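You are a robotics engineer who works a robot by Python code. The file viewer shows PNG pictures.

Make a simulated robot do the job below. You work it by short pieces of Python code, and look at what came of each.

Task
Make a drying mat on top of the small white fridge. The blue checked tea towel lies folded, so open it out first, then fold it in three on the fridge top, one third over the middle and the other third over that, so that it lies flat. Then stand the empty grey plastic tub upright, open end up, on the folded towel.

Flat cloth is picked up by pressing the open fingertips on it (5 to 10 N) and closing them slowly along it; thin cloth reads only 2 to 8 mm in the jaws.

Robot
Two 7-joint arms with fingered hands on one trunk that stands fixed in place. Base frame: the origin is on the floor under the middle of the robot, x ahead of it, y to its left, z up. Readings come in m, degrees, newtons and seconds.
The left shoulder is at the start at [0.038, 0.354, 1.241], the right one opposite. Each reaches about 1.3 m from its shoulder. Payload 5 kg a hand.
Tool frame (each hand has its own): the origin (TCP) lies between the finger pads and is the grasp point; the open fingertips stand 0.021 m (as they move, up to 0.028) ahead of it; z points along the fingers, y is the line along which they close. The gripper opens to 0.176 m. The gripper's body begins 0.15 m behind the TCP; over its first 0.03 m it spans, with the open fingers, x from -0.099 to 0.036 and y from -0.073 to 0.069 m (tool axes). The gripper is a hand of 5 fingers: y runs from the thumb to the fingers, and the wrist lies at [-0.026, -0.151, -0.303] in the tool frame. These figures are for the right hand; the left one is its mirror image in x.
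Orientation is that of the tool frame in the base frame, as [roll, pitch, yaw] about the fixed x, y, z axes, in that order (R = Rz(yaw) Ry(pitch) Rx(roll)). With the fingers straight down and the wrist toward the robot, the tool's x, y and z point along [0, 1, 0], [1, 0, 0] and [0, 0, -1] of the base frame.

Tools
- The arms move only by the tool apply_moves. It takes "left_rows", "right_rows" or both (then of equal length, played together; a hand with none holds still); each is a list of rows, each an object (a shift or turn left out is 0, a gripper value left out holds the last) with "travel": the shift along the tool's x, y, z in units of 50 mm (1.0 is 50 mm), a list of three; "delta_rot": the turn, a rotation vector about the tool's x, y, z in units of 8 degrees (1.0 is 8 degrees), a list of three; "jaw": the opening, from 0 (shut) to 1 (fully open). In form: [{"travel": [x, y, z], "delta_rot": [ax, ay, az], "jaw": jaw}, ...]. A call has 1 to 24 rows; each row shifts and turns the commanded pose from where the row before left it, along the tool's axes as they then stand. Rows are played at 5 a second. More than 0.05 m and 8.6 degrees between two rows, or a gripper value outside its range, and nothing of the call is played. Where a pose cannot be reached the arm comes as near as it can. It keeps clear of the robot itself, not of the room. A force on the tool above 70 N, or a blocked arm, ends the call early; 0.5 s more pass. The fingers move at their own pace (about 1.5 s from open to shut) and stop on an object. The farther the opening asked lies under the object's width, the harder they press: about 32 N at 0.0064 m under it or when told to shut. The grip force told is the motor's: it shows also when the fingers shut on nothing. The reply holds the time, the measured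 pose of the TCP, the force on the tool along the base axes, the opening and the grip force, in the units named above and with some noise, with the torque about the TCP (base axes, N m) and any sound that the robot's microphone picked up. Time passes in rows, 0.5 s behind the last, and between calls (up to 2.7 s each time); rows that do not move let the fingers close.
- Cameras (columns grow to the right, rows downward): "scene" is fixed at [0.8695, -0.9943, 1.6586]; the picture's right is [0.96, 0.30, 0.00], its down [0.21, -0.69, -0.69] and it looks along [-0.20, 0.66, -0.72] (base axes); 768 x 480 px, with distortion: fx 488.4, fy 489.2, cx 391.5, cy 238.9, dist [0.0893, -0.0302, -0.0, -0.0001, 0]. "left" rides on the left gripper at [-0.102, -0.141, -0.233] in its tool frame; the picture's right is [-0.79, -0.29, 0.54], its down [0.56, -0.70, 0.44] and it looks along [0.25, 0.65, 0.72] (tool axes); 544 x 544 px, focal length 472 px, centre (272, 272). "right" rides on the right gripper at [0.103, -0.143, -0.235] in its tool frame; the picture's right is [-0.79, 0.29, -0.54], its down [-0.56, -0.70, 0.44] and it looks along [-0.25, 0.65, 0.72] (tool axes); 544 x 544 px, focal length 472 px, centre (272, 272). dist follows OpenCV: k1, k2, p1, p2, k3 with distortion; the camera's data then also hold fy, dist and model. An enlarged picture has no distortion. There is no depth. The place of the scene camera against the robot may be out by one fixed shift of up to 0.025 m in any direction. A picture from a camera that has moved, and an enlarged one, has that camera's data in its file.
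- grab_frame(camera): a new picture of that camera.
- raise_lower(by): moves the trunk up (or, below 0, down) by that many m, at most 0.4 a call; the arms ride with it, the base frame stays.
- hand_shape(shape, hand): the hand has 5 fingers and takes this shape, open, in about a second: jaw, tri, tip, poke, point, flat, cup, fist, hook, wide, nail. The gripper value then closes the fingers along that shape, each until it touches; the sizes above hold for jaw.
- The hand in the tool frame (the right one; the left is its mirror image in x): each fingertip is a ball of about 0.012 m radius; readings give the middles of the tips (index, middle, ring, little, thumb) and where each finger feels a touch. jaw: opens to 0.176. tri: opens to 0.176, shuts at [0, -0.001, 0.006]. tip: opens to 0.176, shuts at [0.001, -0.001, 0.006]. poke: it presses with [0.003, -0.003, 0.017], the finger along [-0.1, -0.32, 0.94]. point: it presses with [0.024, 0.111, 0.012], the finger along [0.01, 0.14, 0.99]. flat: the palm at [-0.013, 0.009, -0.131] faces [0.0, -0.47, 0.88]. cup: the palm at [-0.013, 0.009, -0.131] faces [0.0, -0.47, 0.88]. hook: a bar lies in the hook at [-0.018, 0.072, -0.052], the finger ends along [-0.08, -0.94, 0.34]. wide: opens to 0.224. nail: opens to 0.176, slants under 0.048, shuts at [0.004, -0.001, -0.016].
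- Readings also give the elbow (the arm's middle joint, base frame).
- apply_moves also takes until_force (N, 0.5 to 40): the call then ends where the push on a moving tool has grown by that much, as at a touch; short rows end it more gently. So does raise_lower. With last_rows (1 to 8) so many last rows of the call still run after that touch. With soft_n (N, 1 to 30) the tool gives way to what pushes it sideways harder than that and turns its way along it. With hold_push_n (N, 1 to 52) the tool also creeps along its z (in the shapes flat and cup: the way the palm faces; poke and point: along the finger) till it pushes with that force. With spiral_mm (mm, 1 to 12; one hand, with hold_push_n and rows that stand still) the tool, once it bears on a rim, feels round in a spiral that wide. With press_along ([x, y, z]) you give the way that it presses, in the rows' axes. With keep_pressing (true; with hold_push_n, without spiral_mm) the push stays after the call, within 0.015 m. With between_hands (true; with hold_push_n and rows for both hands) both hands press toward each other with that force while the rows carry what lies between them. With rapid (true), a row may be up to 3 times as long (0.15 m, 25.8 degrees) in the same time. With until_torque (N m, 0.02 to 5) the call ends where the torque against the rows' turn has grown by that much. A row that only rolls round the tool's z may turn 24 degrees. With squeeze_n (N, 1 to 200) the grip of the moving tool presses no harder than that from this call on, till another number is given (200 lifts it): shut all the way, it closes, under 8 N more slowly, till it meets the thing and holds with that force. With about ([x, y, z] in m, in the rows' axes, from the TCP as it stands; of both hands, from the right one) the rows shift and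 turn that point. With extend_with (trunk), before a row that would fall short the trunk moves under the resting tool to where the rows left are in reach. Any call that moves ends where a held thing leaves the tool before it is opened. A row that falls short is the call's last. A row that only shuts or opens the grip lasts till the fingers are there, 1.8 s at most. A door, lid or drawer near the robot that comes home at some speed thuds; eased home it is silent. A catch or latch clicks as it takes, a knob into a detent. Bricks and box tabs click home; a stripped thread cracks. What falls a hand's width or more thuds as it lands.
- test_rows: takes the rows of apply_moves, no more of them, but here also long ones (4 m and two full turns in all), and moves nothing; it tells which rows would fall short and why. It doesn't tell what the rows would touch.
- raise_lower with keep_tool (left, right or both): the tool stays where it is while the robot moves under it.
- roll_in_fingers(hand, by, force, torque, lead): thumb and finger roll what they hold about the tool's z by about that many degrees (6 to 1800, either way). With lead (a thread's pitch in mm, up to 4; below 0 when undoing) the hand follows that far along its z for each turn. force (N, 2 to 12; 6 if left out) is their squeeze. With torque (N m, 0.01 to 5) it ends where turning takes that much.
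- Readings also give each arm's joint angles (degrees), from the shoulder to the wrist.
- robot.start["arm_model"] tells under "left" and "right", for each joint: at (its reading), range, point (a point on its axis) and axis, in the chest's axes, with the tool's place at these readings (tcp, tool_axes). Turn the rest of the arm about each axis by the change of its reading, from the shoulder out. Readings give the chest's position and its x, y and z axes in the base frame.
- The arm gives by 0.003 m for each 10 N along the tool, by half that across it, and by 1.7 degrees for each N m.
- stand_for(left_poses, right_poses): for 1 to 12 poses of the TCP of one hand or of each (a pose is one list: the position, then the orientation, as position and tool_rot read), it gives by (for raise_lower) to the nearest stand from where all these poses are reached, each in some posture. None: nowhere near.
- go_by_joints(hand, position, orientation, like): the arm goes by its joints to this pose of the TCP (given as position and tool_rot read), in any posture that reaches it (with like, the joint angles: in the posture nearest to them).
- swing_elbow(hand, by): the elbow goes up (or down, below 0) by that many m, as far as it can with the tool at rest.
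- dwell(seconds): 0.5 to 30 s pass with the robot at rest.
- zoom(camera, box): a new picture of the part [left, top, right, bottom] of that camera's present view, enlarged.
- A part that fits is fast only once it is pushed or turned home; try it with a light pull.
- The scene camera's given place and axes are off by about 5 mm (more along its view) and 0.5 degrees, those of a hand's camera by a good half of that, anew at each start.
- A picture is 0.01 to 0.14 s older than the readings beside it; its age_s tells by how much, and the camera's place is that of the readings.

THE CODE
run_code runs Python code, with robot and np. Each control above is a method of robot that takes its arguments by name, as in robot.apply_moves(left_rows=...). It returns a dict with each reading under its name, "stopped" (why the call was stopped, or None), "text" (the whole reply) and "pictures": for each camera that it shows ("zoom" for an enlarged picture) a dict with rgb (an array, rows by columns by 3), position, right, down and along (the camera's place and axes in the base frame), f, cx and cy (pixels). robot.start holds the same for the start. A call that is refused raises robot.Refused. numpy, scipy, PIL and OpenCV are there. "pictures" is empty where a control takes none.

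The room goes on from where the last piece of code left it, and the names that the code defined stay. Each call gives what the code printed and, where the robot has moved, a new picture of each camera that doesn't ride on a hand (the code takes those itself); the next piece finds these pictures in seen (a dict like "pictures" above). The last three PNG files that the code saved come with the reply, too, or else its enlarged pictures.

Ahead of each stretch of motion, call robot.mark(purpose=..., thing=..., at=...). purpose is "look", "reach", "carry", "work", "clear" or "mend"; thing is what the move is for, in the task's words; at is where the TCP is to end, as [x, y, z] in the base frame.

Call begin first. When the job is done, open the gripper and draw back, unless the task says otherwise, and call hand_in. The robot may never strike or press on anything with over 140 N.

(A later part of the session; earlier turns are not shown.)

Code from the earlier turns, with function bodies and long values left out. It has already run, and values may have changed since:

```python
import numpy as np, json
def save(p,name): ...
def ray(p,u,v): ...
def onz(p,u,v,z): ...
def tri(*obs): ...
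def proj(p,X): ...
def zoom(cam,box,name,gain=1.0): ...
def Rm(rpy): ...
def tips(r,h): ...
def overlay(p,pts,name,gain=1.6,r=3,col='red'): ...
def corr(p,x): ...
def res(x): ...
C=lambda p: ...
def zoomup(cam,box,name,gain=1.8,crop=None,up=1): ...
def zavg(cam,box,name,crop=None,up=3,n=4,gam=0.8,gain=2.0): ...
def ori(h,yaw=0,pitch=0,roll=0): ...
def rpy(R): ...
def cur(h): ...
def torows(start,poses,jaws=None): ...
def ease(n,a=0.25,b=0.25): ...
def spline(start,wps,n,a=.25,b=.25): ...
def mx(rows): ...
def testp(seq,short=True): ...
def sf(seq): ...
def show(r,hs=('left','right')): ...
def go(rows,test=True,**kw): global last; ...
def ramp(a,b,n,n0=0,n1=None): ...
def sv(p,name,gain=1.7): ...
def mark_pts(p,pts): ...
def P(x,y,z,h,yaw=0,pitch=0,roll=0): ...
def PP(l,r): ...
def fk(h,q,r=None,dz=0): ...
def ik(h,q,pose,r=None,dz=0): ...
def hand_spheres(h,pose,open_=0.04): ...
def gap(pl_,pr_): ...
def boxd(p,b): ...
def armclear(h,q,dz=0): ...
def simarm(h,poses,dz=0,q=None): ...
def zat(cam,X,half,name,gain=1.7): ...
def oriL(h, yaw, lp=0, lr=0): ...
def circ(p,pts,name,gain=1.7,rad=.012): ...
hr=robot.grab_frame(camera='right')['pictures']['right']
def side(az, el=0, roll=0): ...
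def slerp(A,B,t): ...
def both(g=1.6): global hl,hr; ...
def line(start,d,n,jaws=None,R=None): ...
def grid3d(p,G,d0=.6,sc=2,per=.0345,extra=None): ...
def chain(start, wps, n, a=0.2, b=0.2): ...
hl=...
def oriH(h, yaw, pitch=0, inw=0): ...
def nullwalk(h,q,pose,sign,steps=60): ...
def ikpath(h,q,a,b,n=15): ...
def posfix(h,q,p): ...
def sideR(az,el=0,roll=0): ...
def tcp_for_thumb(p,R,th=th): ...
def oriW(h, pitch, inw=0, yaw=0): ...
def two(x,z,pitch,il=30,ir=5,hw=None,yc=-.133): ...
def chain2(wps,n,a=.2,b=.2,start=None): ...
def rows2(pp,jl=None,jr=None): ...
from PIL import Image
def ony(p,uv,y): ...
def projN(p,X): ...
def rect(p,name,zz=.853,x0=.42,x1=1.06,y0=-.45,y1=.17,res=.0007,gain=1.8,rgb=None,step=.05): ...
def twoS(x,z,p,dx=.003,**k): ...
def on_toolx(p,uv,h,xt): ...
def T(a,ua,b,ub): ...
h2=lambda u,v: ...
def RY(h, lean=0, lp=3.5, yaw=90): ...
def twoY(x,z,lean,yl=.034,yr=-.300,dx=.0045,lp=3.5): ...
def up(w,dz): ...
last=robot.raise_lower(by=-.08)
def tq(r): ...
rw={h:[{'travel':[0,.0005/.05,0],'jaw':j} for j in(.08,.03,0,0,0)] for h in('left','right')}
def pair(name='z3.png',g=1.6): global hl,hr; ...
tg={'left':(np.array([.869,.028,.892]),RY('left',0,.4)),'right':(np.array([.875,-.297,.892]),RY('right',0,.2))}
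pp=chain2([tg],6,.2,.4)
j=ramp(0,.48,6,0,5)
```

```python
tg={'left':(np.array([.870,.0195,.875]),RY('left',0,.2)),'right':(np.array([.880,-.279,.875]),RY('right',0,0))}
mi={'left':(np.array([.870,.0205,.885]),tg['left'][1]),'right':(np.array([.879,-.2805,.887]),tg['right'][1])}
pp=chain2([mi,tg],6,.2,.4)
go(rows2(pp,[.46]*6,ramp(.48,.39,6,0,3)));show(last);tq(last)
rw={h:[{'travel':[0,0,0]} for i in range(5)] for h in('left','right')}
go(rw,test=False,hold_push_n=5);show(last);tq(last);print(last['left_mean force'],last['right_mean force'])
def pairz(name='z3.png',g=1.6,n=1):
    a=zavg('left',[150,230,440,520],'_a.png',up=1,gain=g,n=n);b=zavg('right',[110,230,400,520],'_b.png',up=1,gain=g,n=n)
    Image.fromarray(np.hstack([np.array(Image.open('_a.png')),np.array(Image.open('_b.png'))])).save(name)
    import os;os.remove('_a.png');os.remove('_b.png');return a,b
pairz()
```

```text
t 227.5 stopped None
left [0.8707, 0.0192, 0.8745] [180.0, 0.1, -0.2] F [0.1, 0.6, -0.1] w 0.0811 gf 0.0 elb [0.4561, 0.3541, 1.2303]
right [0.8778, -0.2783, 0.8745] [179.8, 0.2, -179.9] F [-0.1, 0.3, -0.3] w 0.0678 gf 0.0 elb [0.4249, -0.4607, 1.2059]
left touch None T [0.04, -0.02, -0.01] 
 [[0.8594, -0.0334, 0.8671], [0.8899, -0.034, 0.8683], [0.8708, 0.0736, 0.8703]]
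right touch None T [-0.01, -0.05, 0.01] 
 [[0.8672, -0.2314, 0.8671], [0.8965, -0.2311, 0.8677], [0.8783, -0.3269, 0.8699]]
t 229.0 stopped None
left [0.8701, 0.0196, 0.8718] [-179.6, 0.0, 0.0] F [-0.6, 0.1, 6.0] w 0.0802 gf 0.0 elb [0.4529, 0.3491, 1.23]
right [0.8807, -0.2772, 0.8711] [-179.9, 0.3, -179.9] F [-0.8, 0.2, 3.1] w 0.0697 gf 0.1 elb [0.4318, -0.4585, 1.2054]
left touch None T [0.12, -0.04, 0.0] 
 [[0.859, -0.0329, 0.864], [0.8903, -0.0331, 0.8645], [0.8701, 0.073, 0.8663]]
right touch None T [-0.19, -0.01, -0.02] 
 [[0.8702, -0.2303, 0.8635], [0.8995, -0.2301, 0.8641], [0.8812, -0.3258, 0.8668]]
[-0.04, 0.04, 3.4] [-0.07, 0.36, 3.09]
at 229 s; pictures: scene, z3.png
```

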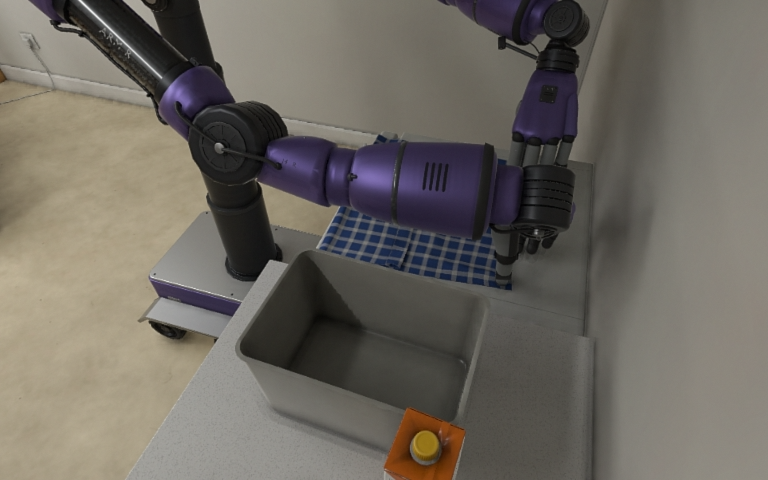

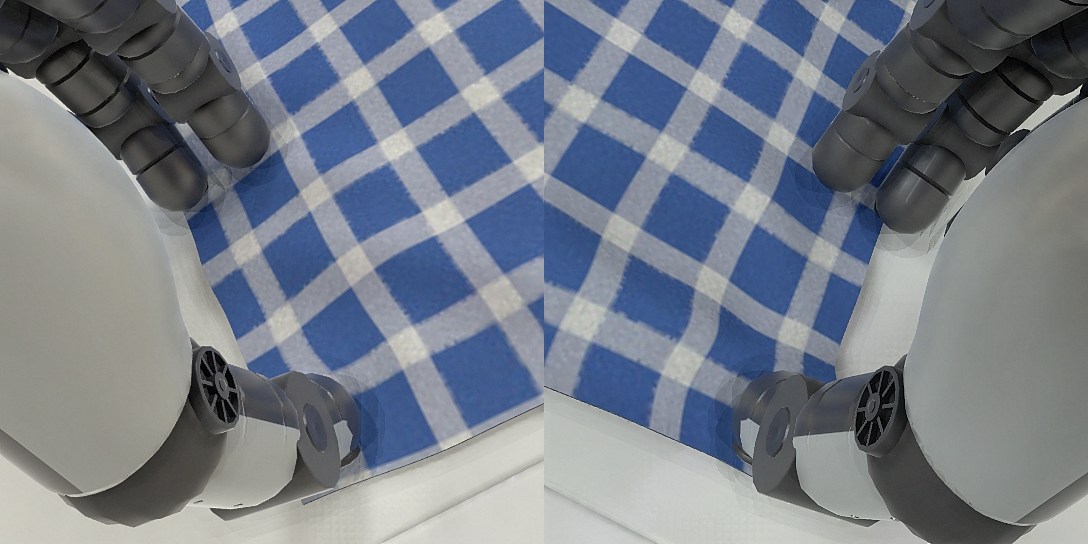

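```python
def closing(j0,j1,n,dlp=0,dz=0,pre=0):
    return [{'travel':[0,0,0]} for i in range(pre)]+[{'travel':[0,.088*(j0-j1)/n/.05,dz/n/.05],'delta_rot':[-dlp/n/8,0,0],'jaw':j} for j in ramp(j0,j1,n)]
rw={'left':closing(.46,.27,9,0,.0002,1),'right':closing(.39,.23,9,-.2,.0006,1)}
go(rw,test=False,hold_push_n=5,squeeze_n=12);show(last);tq(last);print(last['left_fingertips'],last['right_fingertips'])
pairz();
```

```text
t 231.5 stopped None
left [0.8697, 0.002, 0.8705] [-179.9, 0.1, -0.1] F [-0.5, -1.7, 3.8] w 0.0434 gf 2.5 elb [0.4571, 0.3341, 1.2333]
right [0.8803, -0.2637, 0.8702] [179.7, 0.2, -179.9] F [-0.3, 0.3, 5.7] w 0.0357 gf 3.6 elb [0.4276, -0.451, 1.2037]
left touch [[-0.0167, 0.0334, 0.0211], None, None, None, None] T [-0.08, 0.05, 0.0] 
 [[0.8589, -0.03, 0.8644], [0.8889, -0.031, 0.8638], [0.868, 0.0303, 0.8668]]
right touch None T [0.08, 0.05, 0.01] 
 [[0.8698, -0.2355, 0.8643], [0.8991, -0.2338, 0.8646], [0.8799, -0.2875, 0.8669]]
[[-0.0107, 0.032, 0.0061], [0.0193, 0.033, 0.0066], [0.0476, 0.0299, -0.0002], [0.0734, 0.0346, -0.0209], [-0.0017, -0.0283, 0.0038]] [[0.0105, 0.0282, 0.006], [-0.0188, 0.0298, 0.0058], [-0.0479, 0.0277, -0.0007], [-0.0739, 0.0317, -0.0216], [0.0005, -0.0238, 0.0032]]
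at 232 s; pictures: scene, z3.png
```

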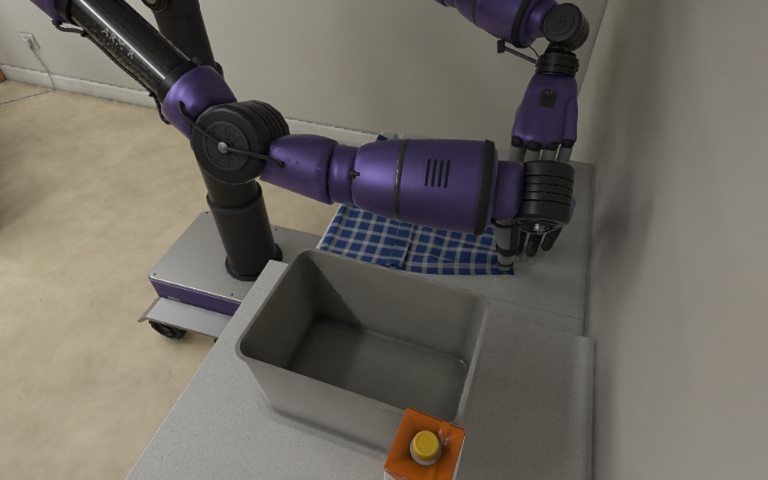

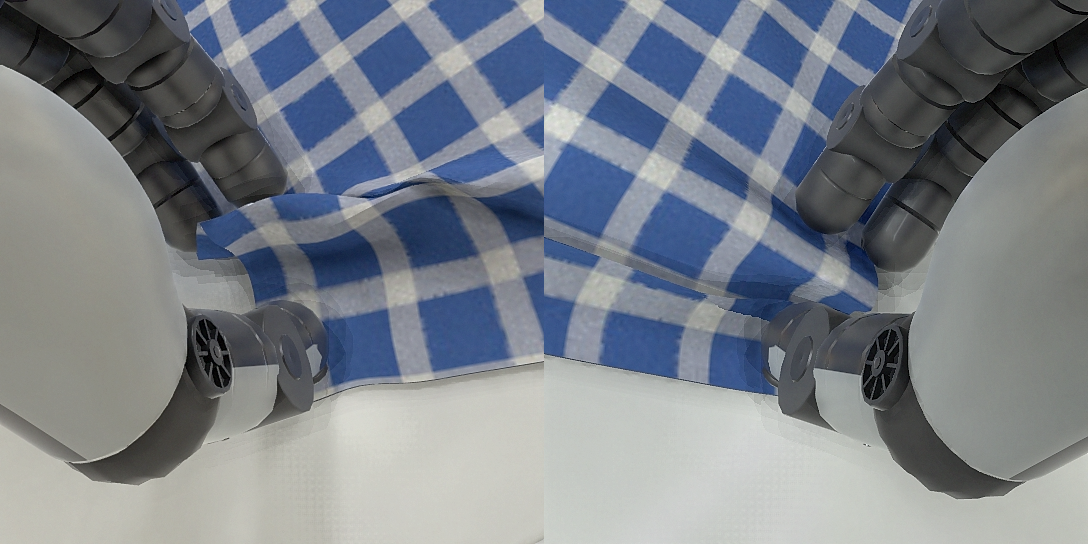

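```python
zb=zavg('right',[130,290,350,510],'z1.png',up=2,gain=1.7,n=2)
zs=C(zavg('scene',[440,225,552,295],'z2.png',up=1,gain=2.0,n=2))
za=zavg('left',[150,90,330,270],'z3.png',up=1,gain=1.7,n=2)
```

```text
at 232 s; pictures: z1.png, z2.png, z3.png
```

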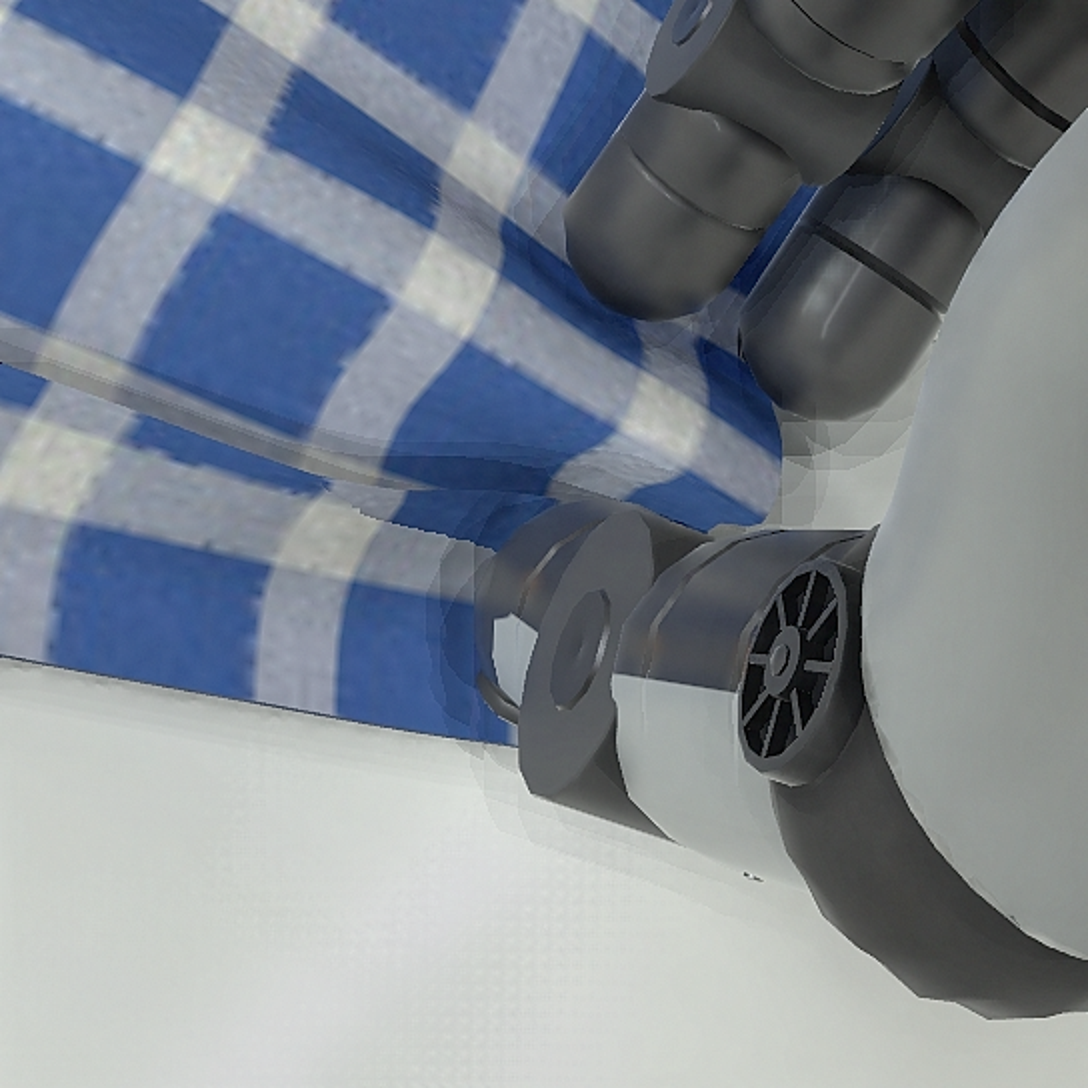

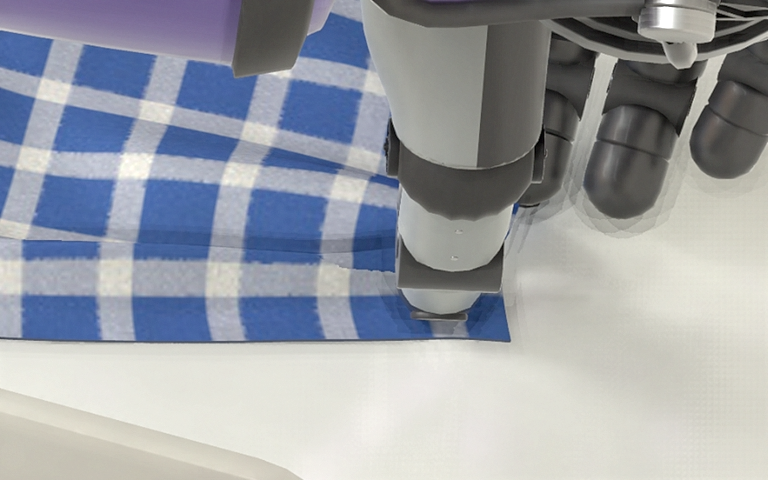

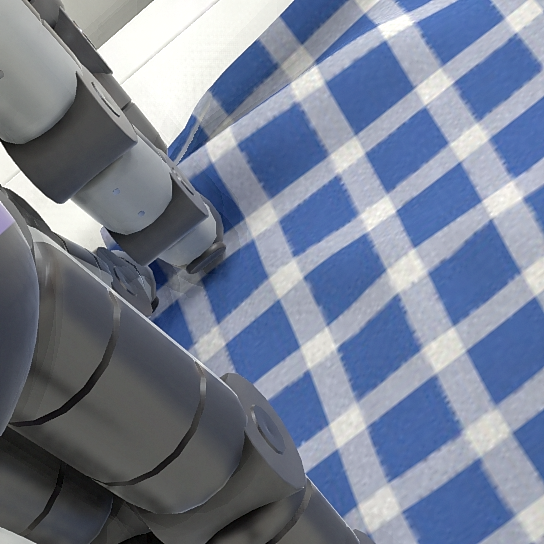

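```python
rw={'left':closing(.27,.06,10,2.5,.0008),'right':closing(.23,.06,10,2.5,.0006)}
go(rw,test=False,hold_push_n=5,squeeze_n=12);show(last);tq(last);print(last['left_fingertips'],last['right_fingertips'])
zb=zavg('right',[150,270,370,490],'z1.png',up=2,gain=1.7,n=1)
za=zavg('left',[200,270,420,490],'z2.png',up=2,gain=1.7,n=1)
```

```text
t 234.4 stopped None
left [0.8687, -0.0159, 0.8699] [177.7, 0.3, -0.2] F [-0.4, 0.5, 2.4] w 0.0223 gf 12.2 elb [0.4566, 0.3234, 1.2347]
right [0.8811, -0.2504, 0.8694] [177.7, 0.4, -179.9] F [-0.5, -0.1, 4.7] w 0.0244 gf 12.2 elb [0.4277, -0.4471, 1.2013]
left touch None T [0.07, 0.0, -0.06] 
 [[0.8588, -0.0347, 0.866], [0.8874, -0.0372, 0.8658], [0.8675, -0.004, 0.8672]]
right touch None T [-0.04, 0.01, 0.02] 
 [[0.8712, -0.2307, 0.8644], [0.8998, -0.2279, 0.8645], [0.8803, -0.2624, 0.8677]]
[[-0.0098, 0.0187, 0.0047], [0.0188, 0.0211, 0.0049], [0.048, 0.0203, 0.0005], [0.074, 0.0232, -0.0205], [-0.0012, -0.012, 0.0022]] [[0.0099, 0.0195, 0.0057], [-0.0187, 0.0222, 0.0059], [-0.048, 0.0222, 0.0], [-0.0743, 0.0248, -0.0226], [0.0008, -0.0121, 0.0012]]
at 235 s; pictures: scene, z1.png, z2.png
```

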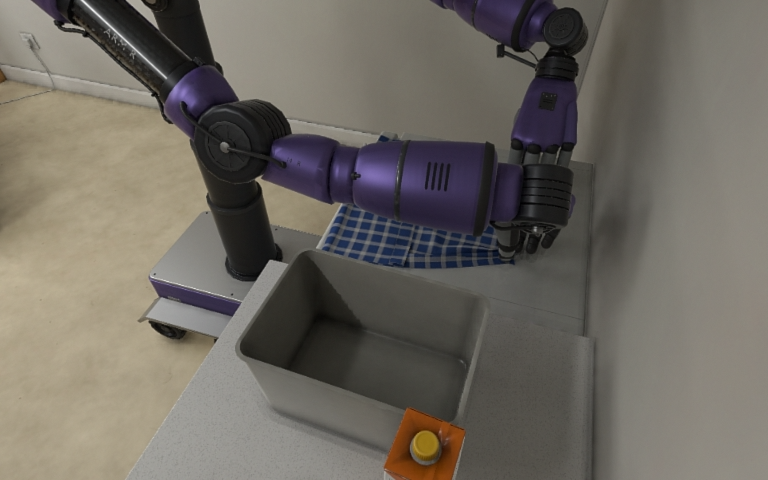

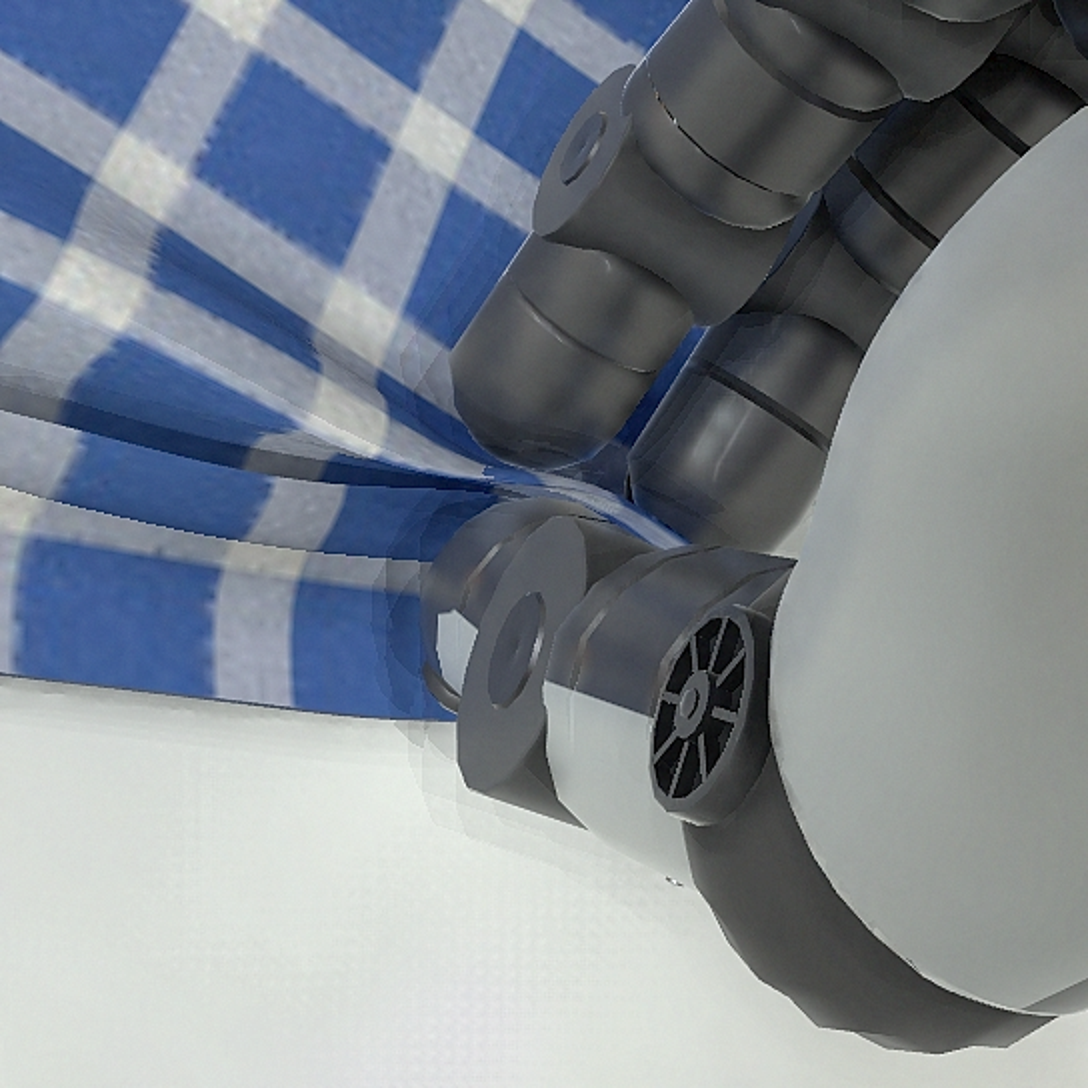

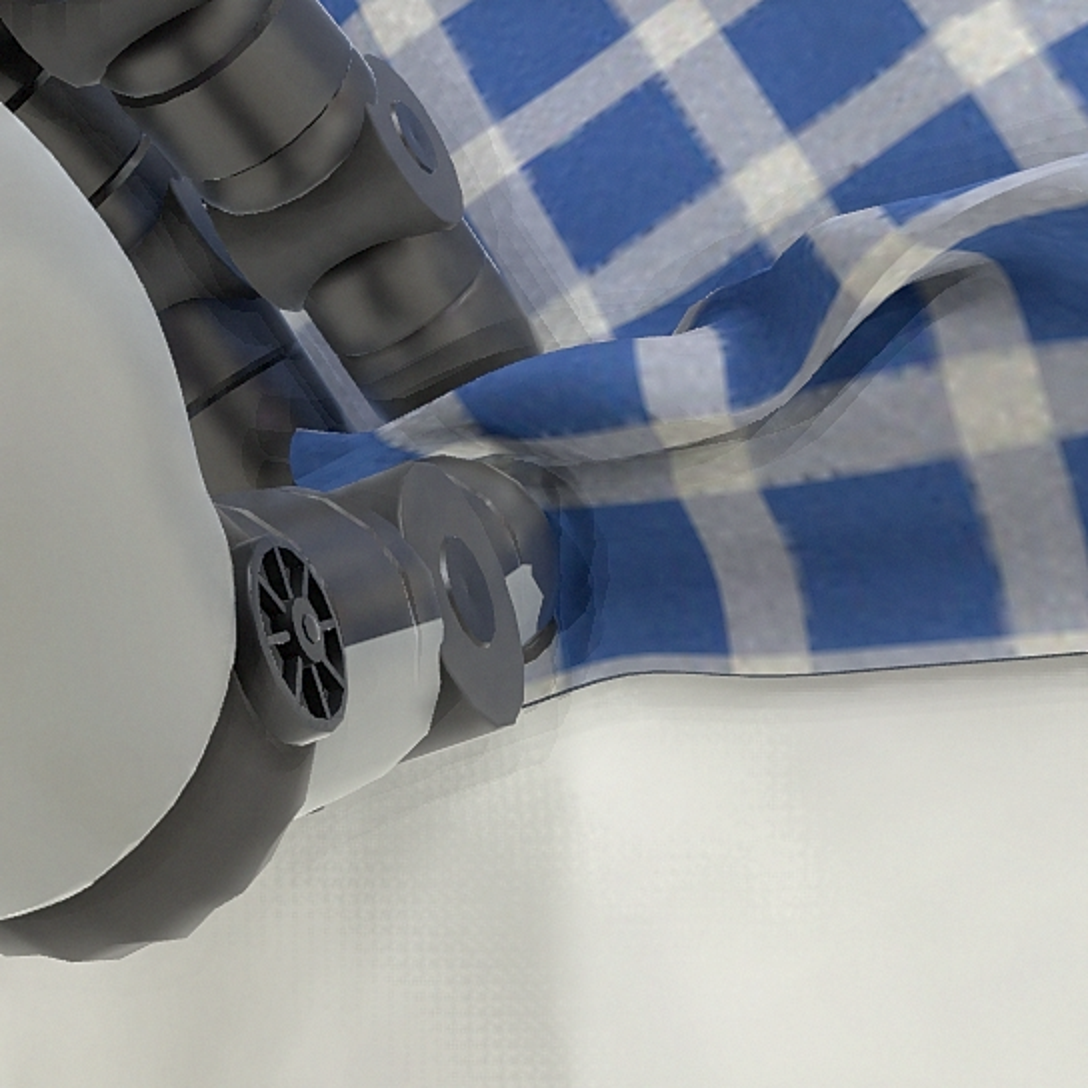

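```python
ini={h:cur(h) for h in('left','right')}
def rel(dx,dz,lean,dy=0,lp=2.3):
    return {h:(ini[h][0]+[dx,dy if h=='left' else -dy,dz],RY(h,lean,lp)) for h in ini}
pp=chain2([rel(.010,.032,12,.002)],7,.3,.3)
for h in pp: simarm(h,pp[h],0)
rw=rows2(pp,[0]*7,[0]*7)
rw={h:[{'travel':[0,0,-.0003/.05],'jaw':0} for i in range(2)]+rw[h] for h in rw}
robot.mark(purpose='work',thing='blue checked tea towel',at=[.879,-.014,.902])
go(rw,squeeze_n=14);show(last);print(last['left_fingertips'],last['right_fingertips'])
zb=zavg('right',[150,270,370,490],'z1.png',up=2,gain=1.7,n=1)
za=zavg('left',[200,270,420,490],'z2.png',up=2,gain=1.7,n=1)
pair()
```

```text
left q [ 53.   5. -45.  54.  67. -66. -69.] err 0.0001 elbow [0.4367 0.37   1.1954] {'tub': 0.442, 'counter': 0.36, 'wall': 0.072, 'carton': 0.671}
right q [ 46.  15. -21.  57.  63. -81. -86.] err 0.0 elbow [ 0.3972 -0.4706  1.1659] {'tub': 0.055, 'counter': 0.104, 'wall': 0.061, 'carton': 0.271}
t 237.5 stopped None
left [0.8796, -0.0128, 0.9014] [177.2, -12.1, 0.1] F [-0.1, 0.6, -0.1] w 0.0131 gf 13.9 elb [0.4387, 0.4049, 1.2075]
right [0.8902, -0.2506, 0.8998] [177.6, 11.8, 179.8] F [0.1, 1.1, -0.1] w 0.017 gf 13.5 elb [0.38, -0.4794, 1.1532]
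[[-0.0099, 0.0164, 0.0055], [0.0191, 0.0168, 0.006], [0.0474, 0.0145, -0.0002], [0.0747, 0.0197, -0.0213], [-0.0002, -0.0107, 0.0021]] [[0.0092, 0.0175, 0.0046], [-0.0192, 0.0181, 0.0055], [-0.0491, 0.0168, 0.0016], [-0.0736, 0.0205, -0.0214], [0.0009, -0.0088, 0.0009]]
at 239 s; pictures: scene, z1.png, z2.png, z3.png
```

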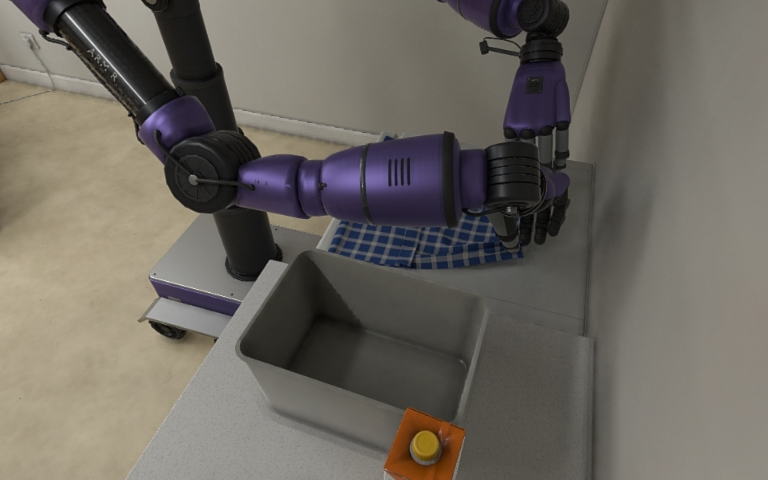

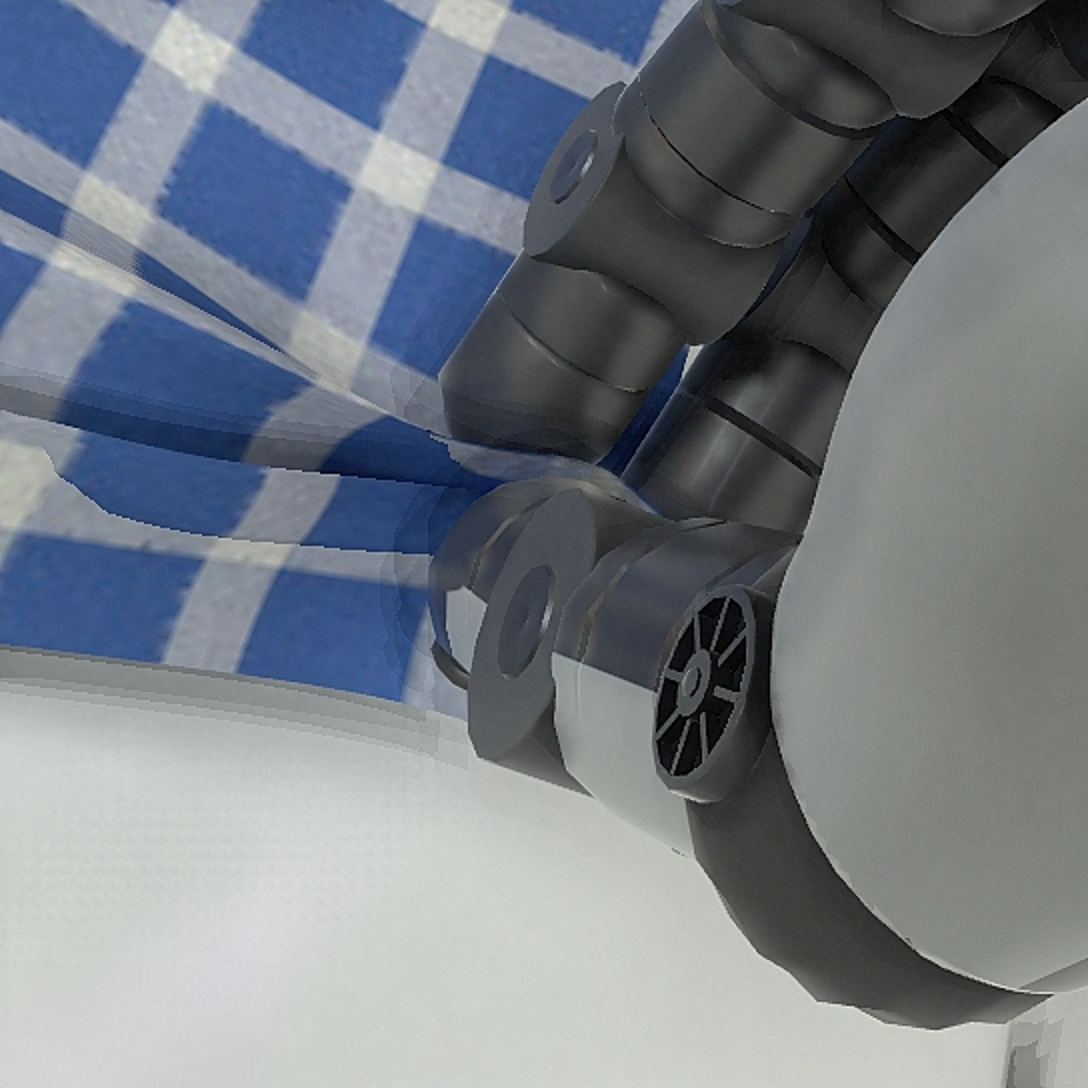

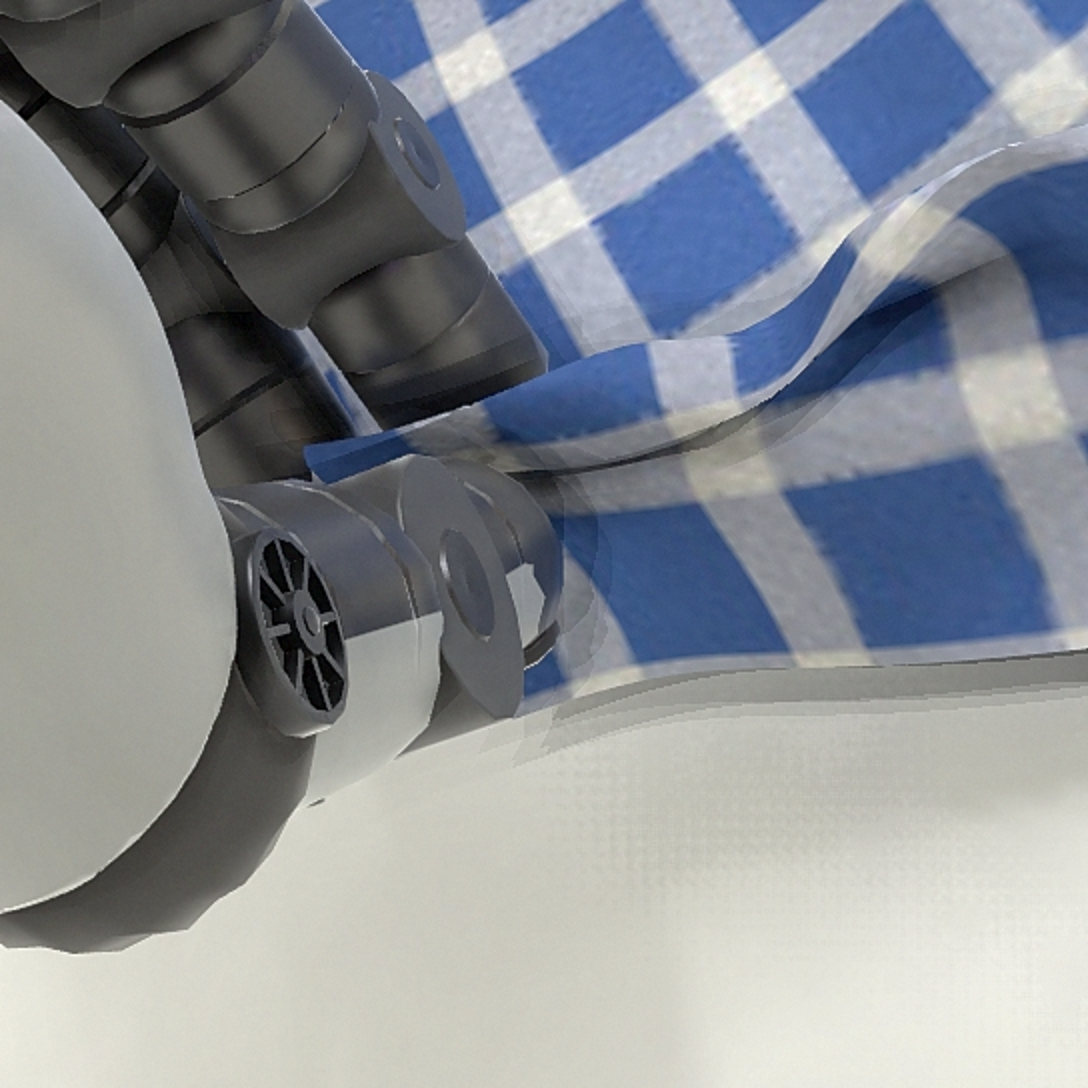

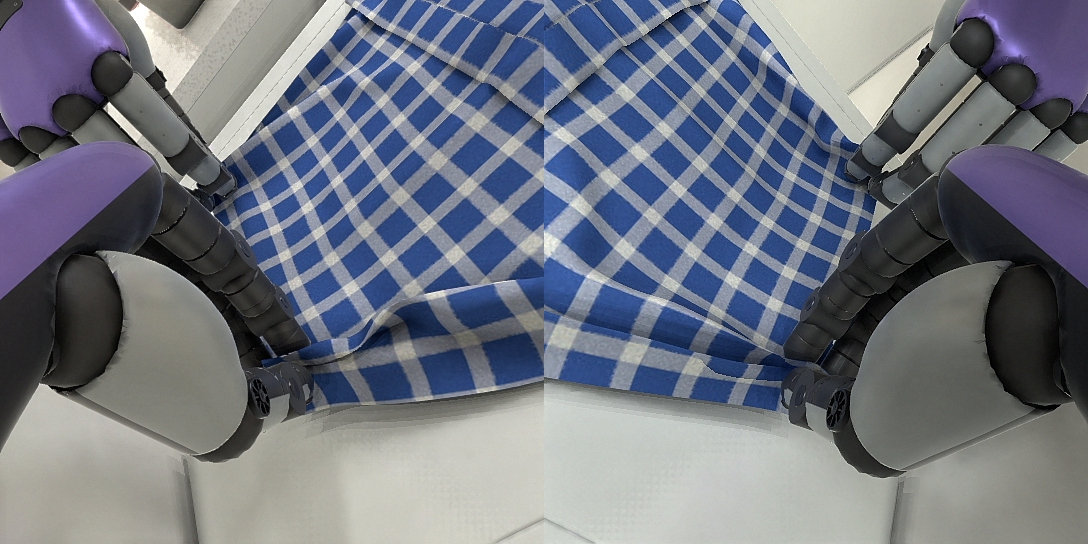

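```python
pp=chain2([rel(.052,.075,32,.004)],10,.25,.3)
for h in pp: simarm(h,pp[h],0)
robot.mark(purpose='work',thing='blue checked tea towel',at=[.921,-.012,.945])
go(rows2(pp));show(last);print(armclear('right',last['right_joint angles'],0))
z=C(zavg('scene',[310,130,590,305],'z1.png',up=1,gain=1.9,n=2))
pair()
```

```text
left q [ 52.  13. -54.  69.  62. -49. -65.] err 0.0 elbow [0.4239 0.4373 1.1857] {'tub': 0.446, 'counter': 0.364, 'wall': 0.058, 'carton': 0.675}
right q [ 39.  18. -19.  72.  61. -70. -91.] err 0.0 elbow [ 0.351  -0.4955  1.1231] {'tub': 0.032, 'counter': 0.115, 'wall': 0.046, 'carton': 0.27}
t 241.3 stopped None
left [0.921, -0.0124, 0.9447] [177.7, -31.9, 0.1] F [0.5, -0.7, 0.2] w 0.0131 gf 14.0 elb [0.4188, 0.4517, 1.1889]
right [0.933, -0.2529, 0.944] [177.8, 32.3, -179.9] F [-0.5, 1.5, -2.1] w 0.017 gf 13.9 elb [0.3372, -0.5032, 1.1167]
{'tub': np.float64(0.034), 'counter': np.float64(0.137), 'wall': np.float64(0.058), 'carton': np.float64(0.275)}
at 242 s; pictures: scene, z1.png, z3.png
```

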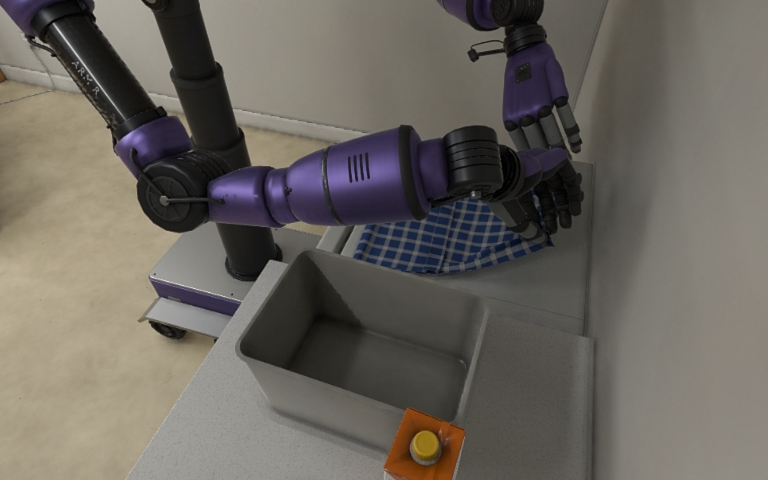

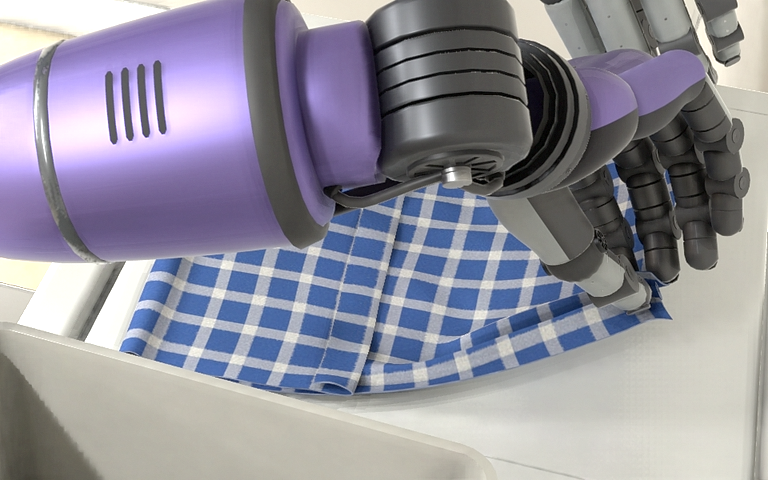

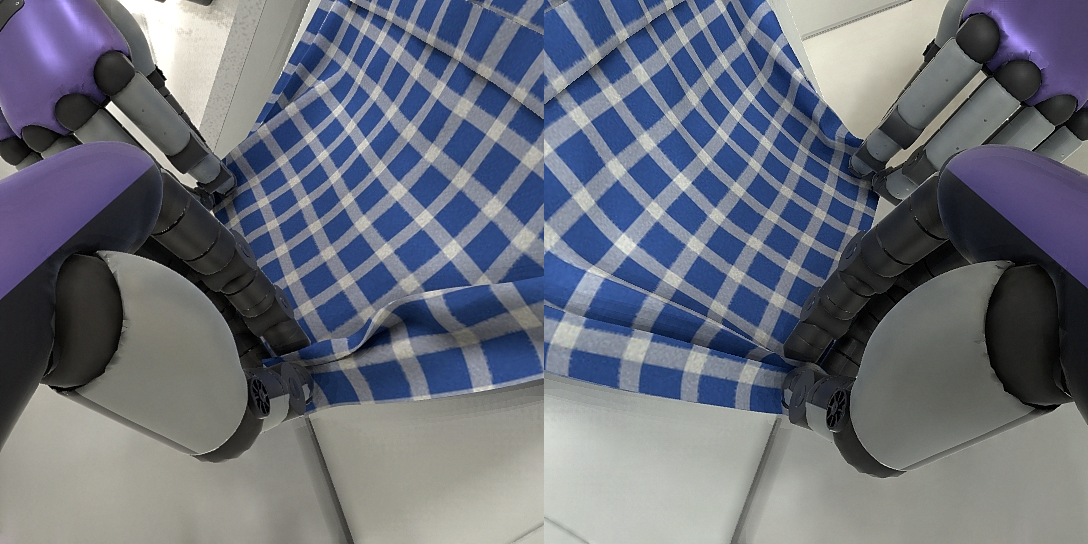

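```python
for uv in [(120,350),(140,295),(155,260),(355,390),(380,300),(403,200),(312,383),(345,270)]: print(uv,onz(z,*uv,.857))
for uv in [(380,5),(440,50),(543,115)]: print('L B',uv,onz(hl,*uv,.858))
for uv in [(2,103),(60,55),(125,8)]: print('R B',uv,onz(hr,*uv,.858))
print(last['right_joint angles'],last['left_joint angles'])
z2=C(zavg('scene',[380,225,500,300],'z1.png',up=1,gain=1.9,n=2))
```

```text
(120, 350) [ 0.5633 -0.3533  0.857 ]
(140, 295) [ 0.5579 -0.2921  0.857 ]
(155, 260) [ 0.5561 -0.25    0.857 ]
(355, 390) [ 0.75   -0.3399  0.857 ]
(380, 300) [ 0.747  -0.2413  0.857 ]
(403, 200) [ 0.7393 -0.1171  0.857 ]
(312, 383) [ 0.7167 -0.3426  0.857 ]
(345, 270) [ 0.7115 -0.2159  0.857 ]
L B (380, 5) [ 0.7472 -0.2399  0.858 ]
L B (440, 50) [ 0.7482 -0.1447  0.858 ]
L B (543, 115) [ 0.7449 -0.0447  0.858 ]
R B (2, 103) [ 0.7506 -0.218   0.858 ]
R B (60, 55) [ 0.7468 -0.1611  0.858 ]
R B (125, 8) [ 0.7444 -0.0773  0.858 ]
[37.3, 18.6, -18.7, 75.7, 60.7, -69.8, -90.2] [51.5, 14.4, -55.1, 73.0, 59.9, -49.2, -62.1]
at 242 s; pictures: z1.png
```

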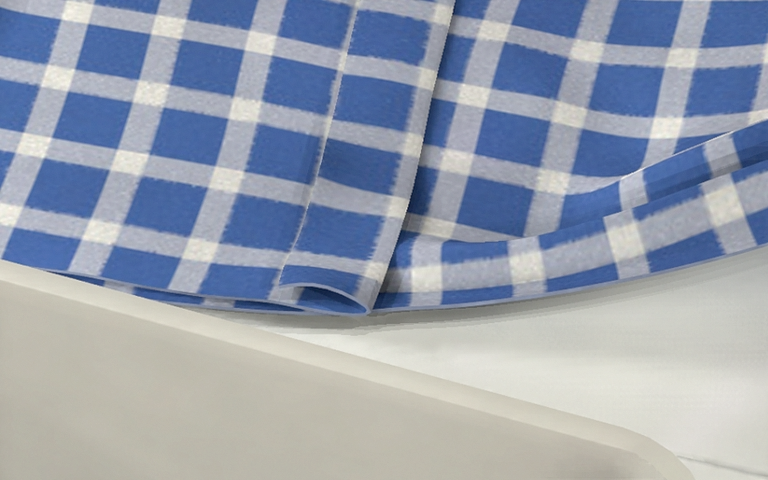

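```python
def W2(x,z,lean,yl=-.011,yr=-.2535,dx=.006,lp=2.3):
    return {'left':(np.array([x-dx,yl,z]),RY('left',lean,lp)),'right':(np.array([x+dx,yr,z]),RY('right',lean,lp))}
wps=[W2(.898,.985,44),W2(.85,1.018,55),W2(.79,1.030,64),W2(.725,.997,68)]
pp=chain2(wps,16,.2,.25)
for h in pp: simarm(h,pp[h],0)
pq=chain2([W2(.67,.945,68),W2(.628,.905,68)],10,.2,.25,start=wps[-1])
for h in pq: simarm(h,pp[h]+pq[h],0)
rw=rows2(pp);print(mx(rw['left']),mx(rw['right']))
testp(wps+[W2(.67,.945,68),W2(.628,.905,68)])
robot.mark(purpose='work',thing='blue checked tea towel',at=[.719,-.011,.997])
go(rw);show(last);print(armclear('right',last['right_joint angles'],0))
z=C(zavg('scene',[310,110,590,285],'z1.png',up=1,gain=1.9,n=2))
pair()
```

```text
left q [ 19.  23. -52. 114.   3. -36. -48.] err 0.0 elbow [0.1989 0.5265 1.0419] {'tub': 0.445, 'counter': 0.372, 'wall': 0.059, 'carton': 0.675}
right q [  -2.   26.  -11.  117.   57.  -39. -106.] err 0.0 elbow [ 0.0422 -0.5668  1.0257] {'tub': 0.032, 'counter': 0.046, 'wall': 0.048, 'carton': 0.274}
left q [  4.  23. -51. 114. -10. -28. -47.] err 0.0 elbow [0.0816 0.5218 1.0102] {'tub': 0.445, 'counter': 0.368, 'wall': 0.059, 'carton': 0.675}
right q [ -15.   29.  -13.  118.   63.  -27. -118.] err 0.0 elbow [-0.06   -0.5884  1.0443] {'tub': 0.032, 'counter': 0.005, 'wall': 0.048, 'carton': 0.274}
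(np.float64(0.43), np.float64(0.49)) (np.float64(0.43), np.float64(0.49))
every row is in reach
t 245.2 stopped None
left [0.718, -0.0126, 0.9973] [178.3, -68.3, -0.4] F [-0.8, -1.4, -0.5] w 0.013 gf 13.8 elb [0.1883, 0.5283, 1.038]
right [0.733, -0.2553, 0.9971] [176.6, 67.7, 178.9] F [-0.5, 0.4, -0.4] w 0.017 gf 13.8 elb [0.0317, -0.568, 1.0282]
{'tub': np.float64(0.088), 'counter': np.float64(0.052), 'wall': np.float64(0.29), 'carton': np.float64(0.402)}
at 246 s; pictures: scene, z1.png, z3.png
```

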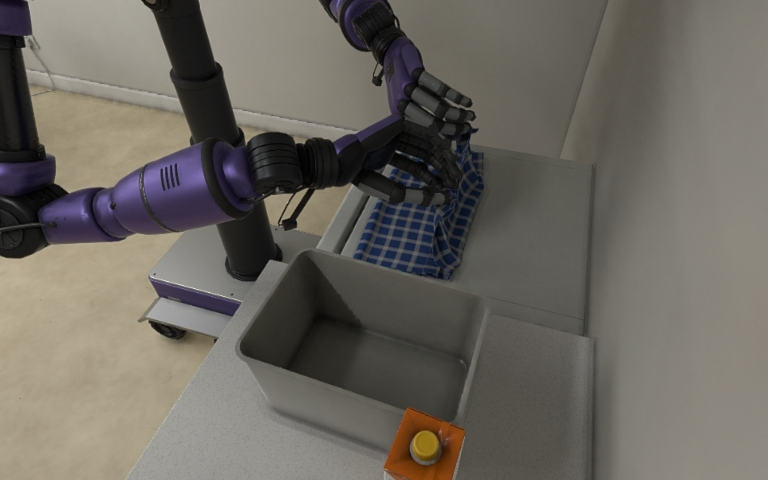

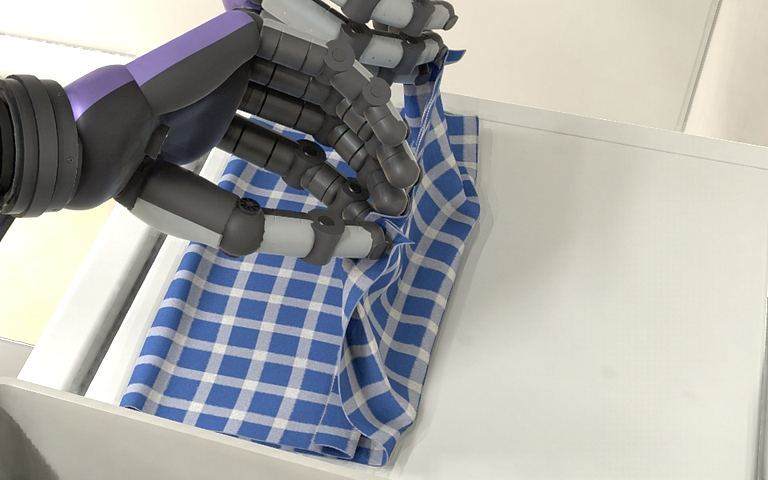

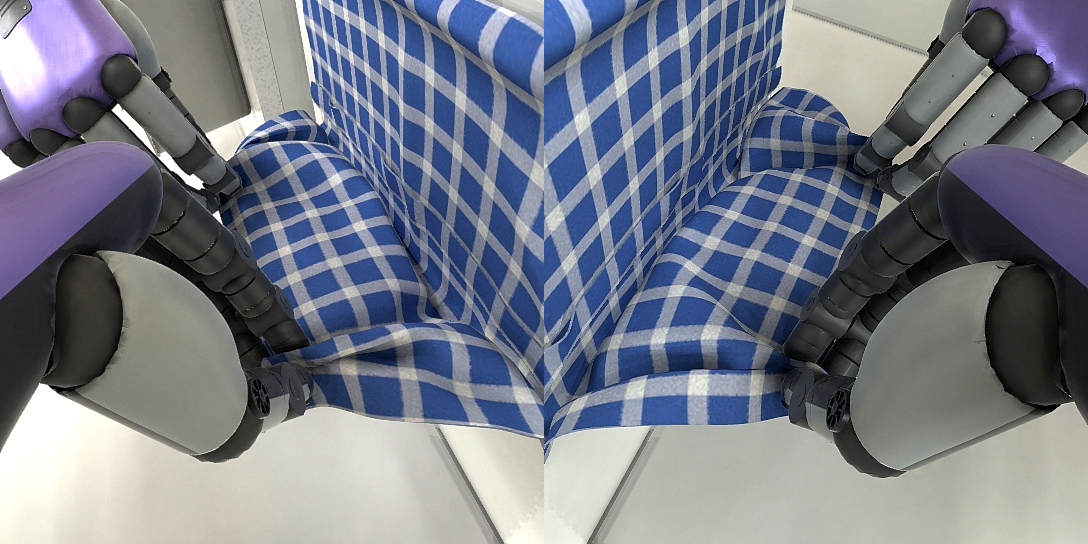

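```python
for uv in [(388,465),(415,415),(440,320),(478,215),(478,120),(120,405),(165,290),(230,165),(355,455)]: print(uv,onz(z,*uv,.862))
z2=C(zavg('scene',[390,170,560,290],'z1.png',up=1,gain=2.0,n=3))
z3=C(zavg('scene',[410,110,530,200],'z2.png',up=1,gain=2.0,n=3))
```

```text
(388, 465) [ 0.7789 -0.3559  0.862 ]
(415, 415) [ 0.788  -0.3013  0.862 ]
(440, 320) [ 0.7863 -0.1929  0.862 ]
(478, 215) [ 0.793  -0.0518  0.862 ]
(478, 120) [0.7683 0.0882 0.862 ]
(120, 405) [ 0.5655 -0.3574  0.862 ]
(165, 290) [ 0.5564 -0.224   0.862 ]
(230, 165) [ 0.559  -0.0463  0.862 ]
(355, 455) [ 0.753  -0.3536  0.862 ]
at 246 s; pictures: z1.png, z2.png
```

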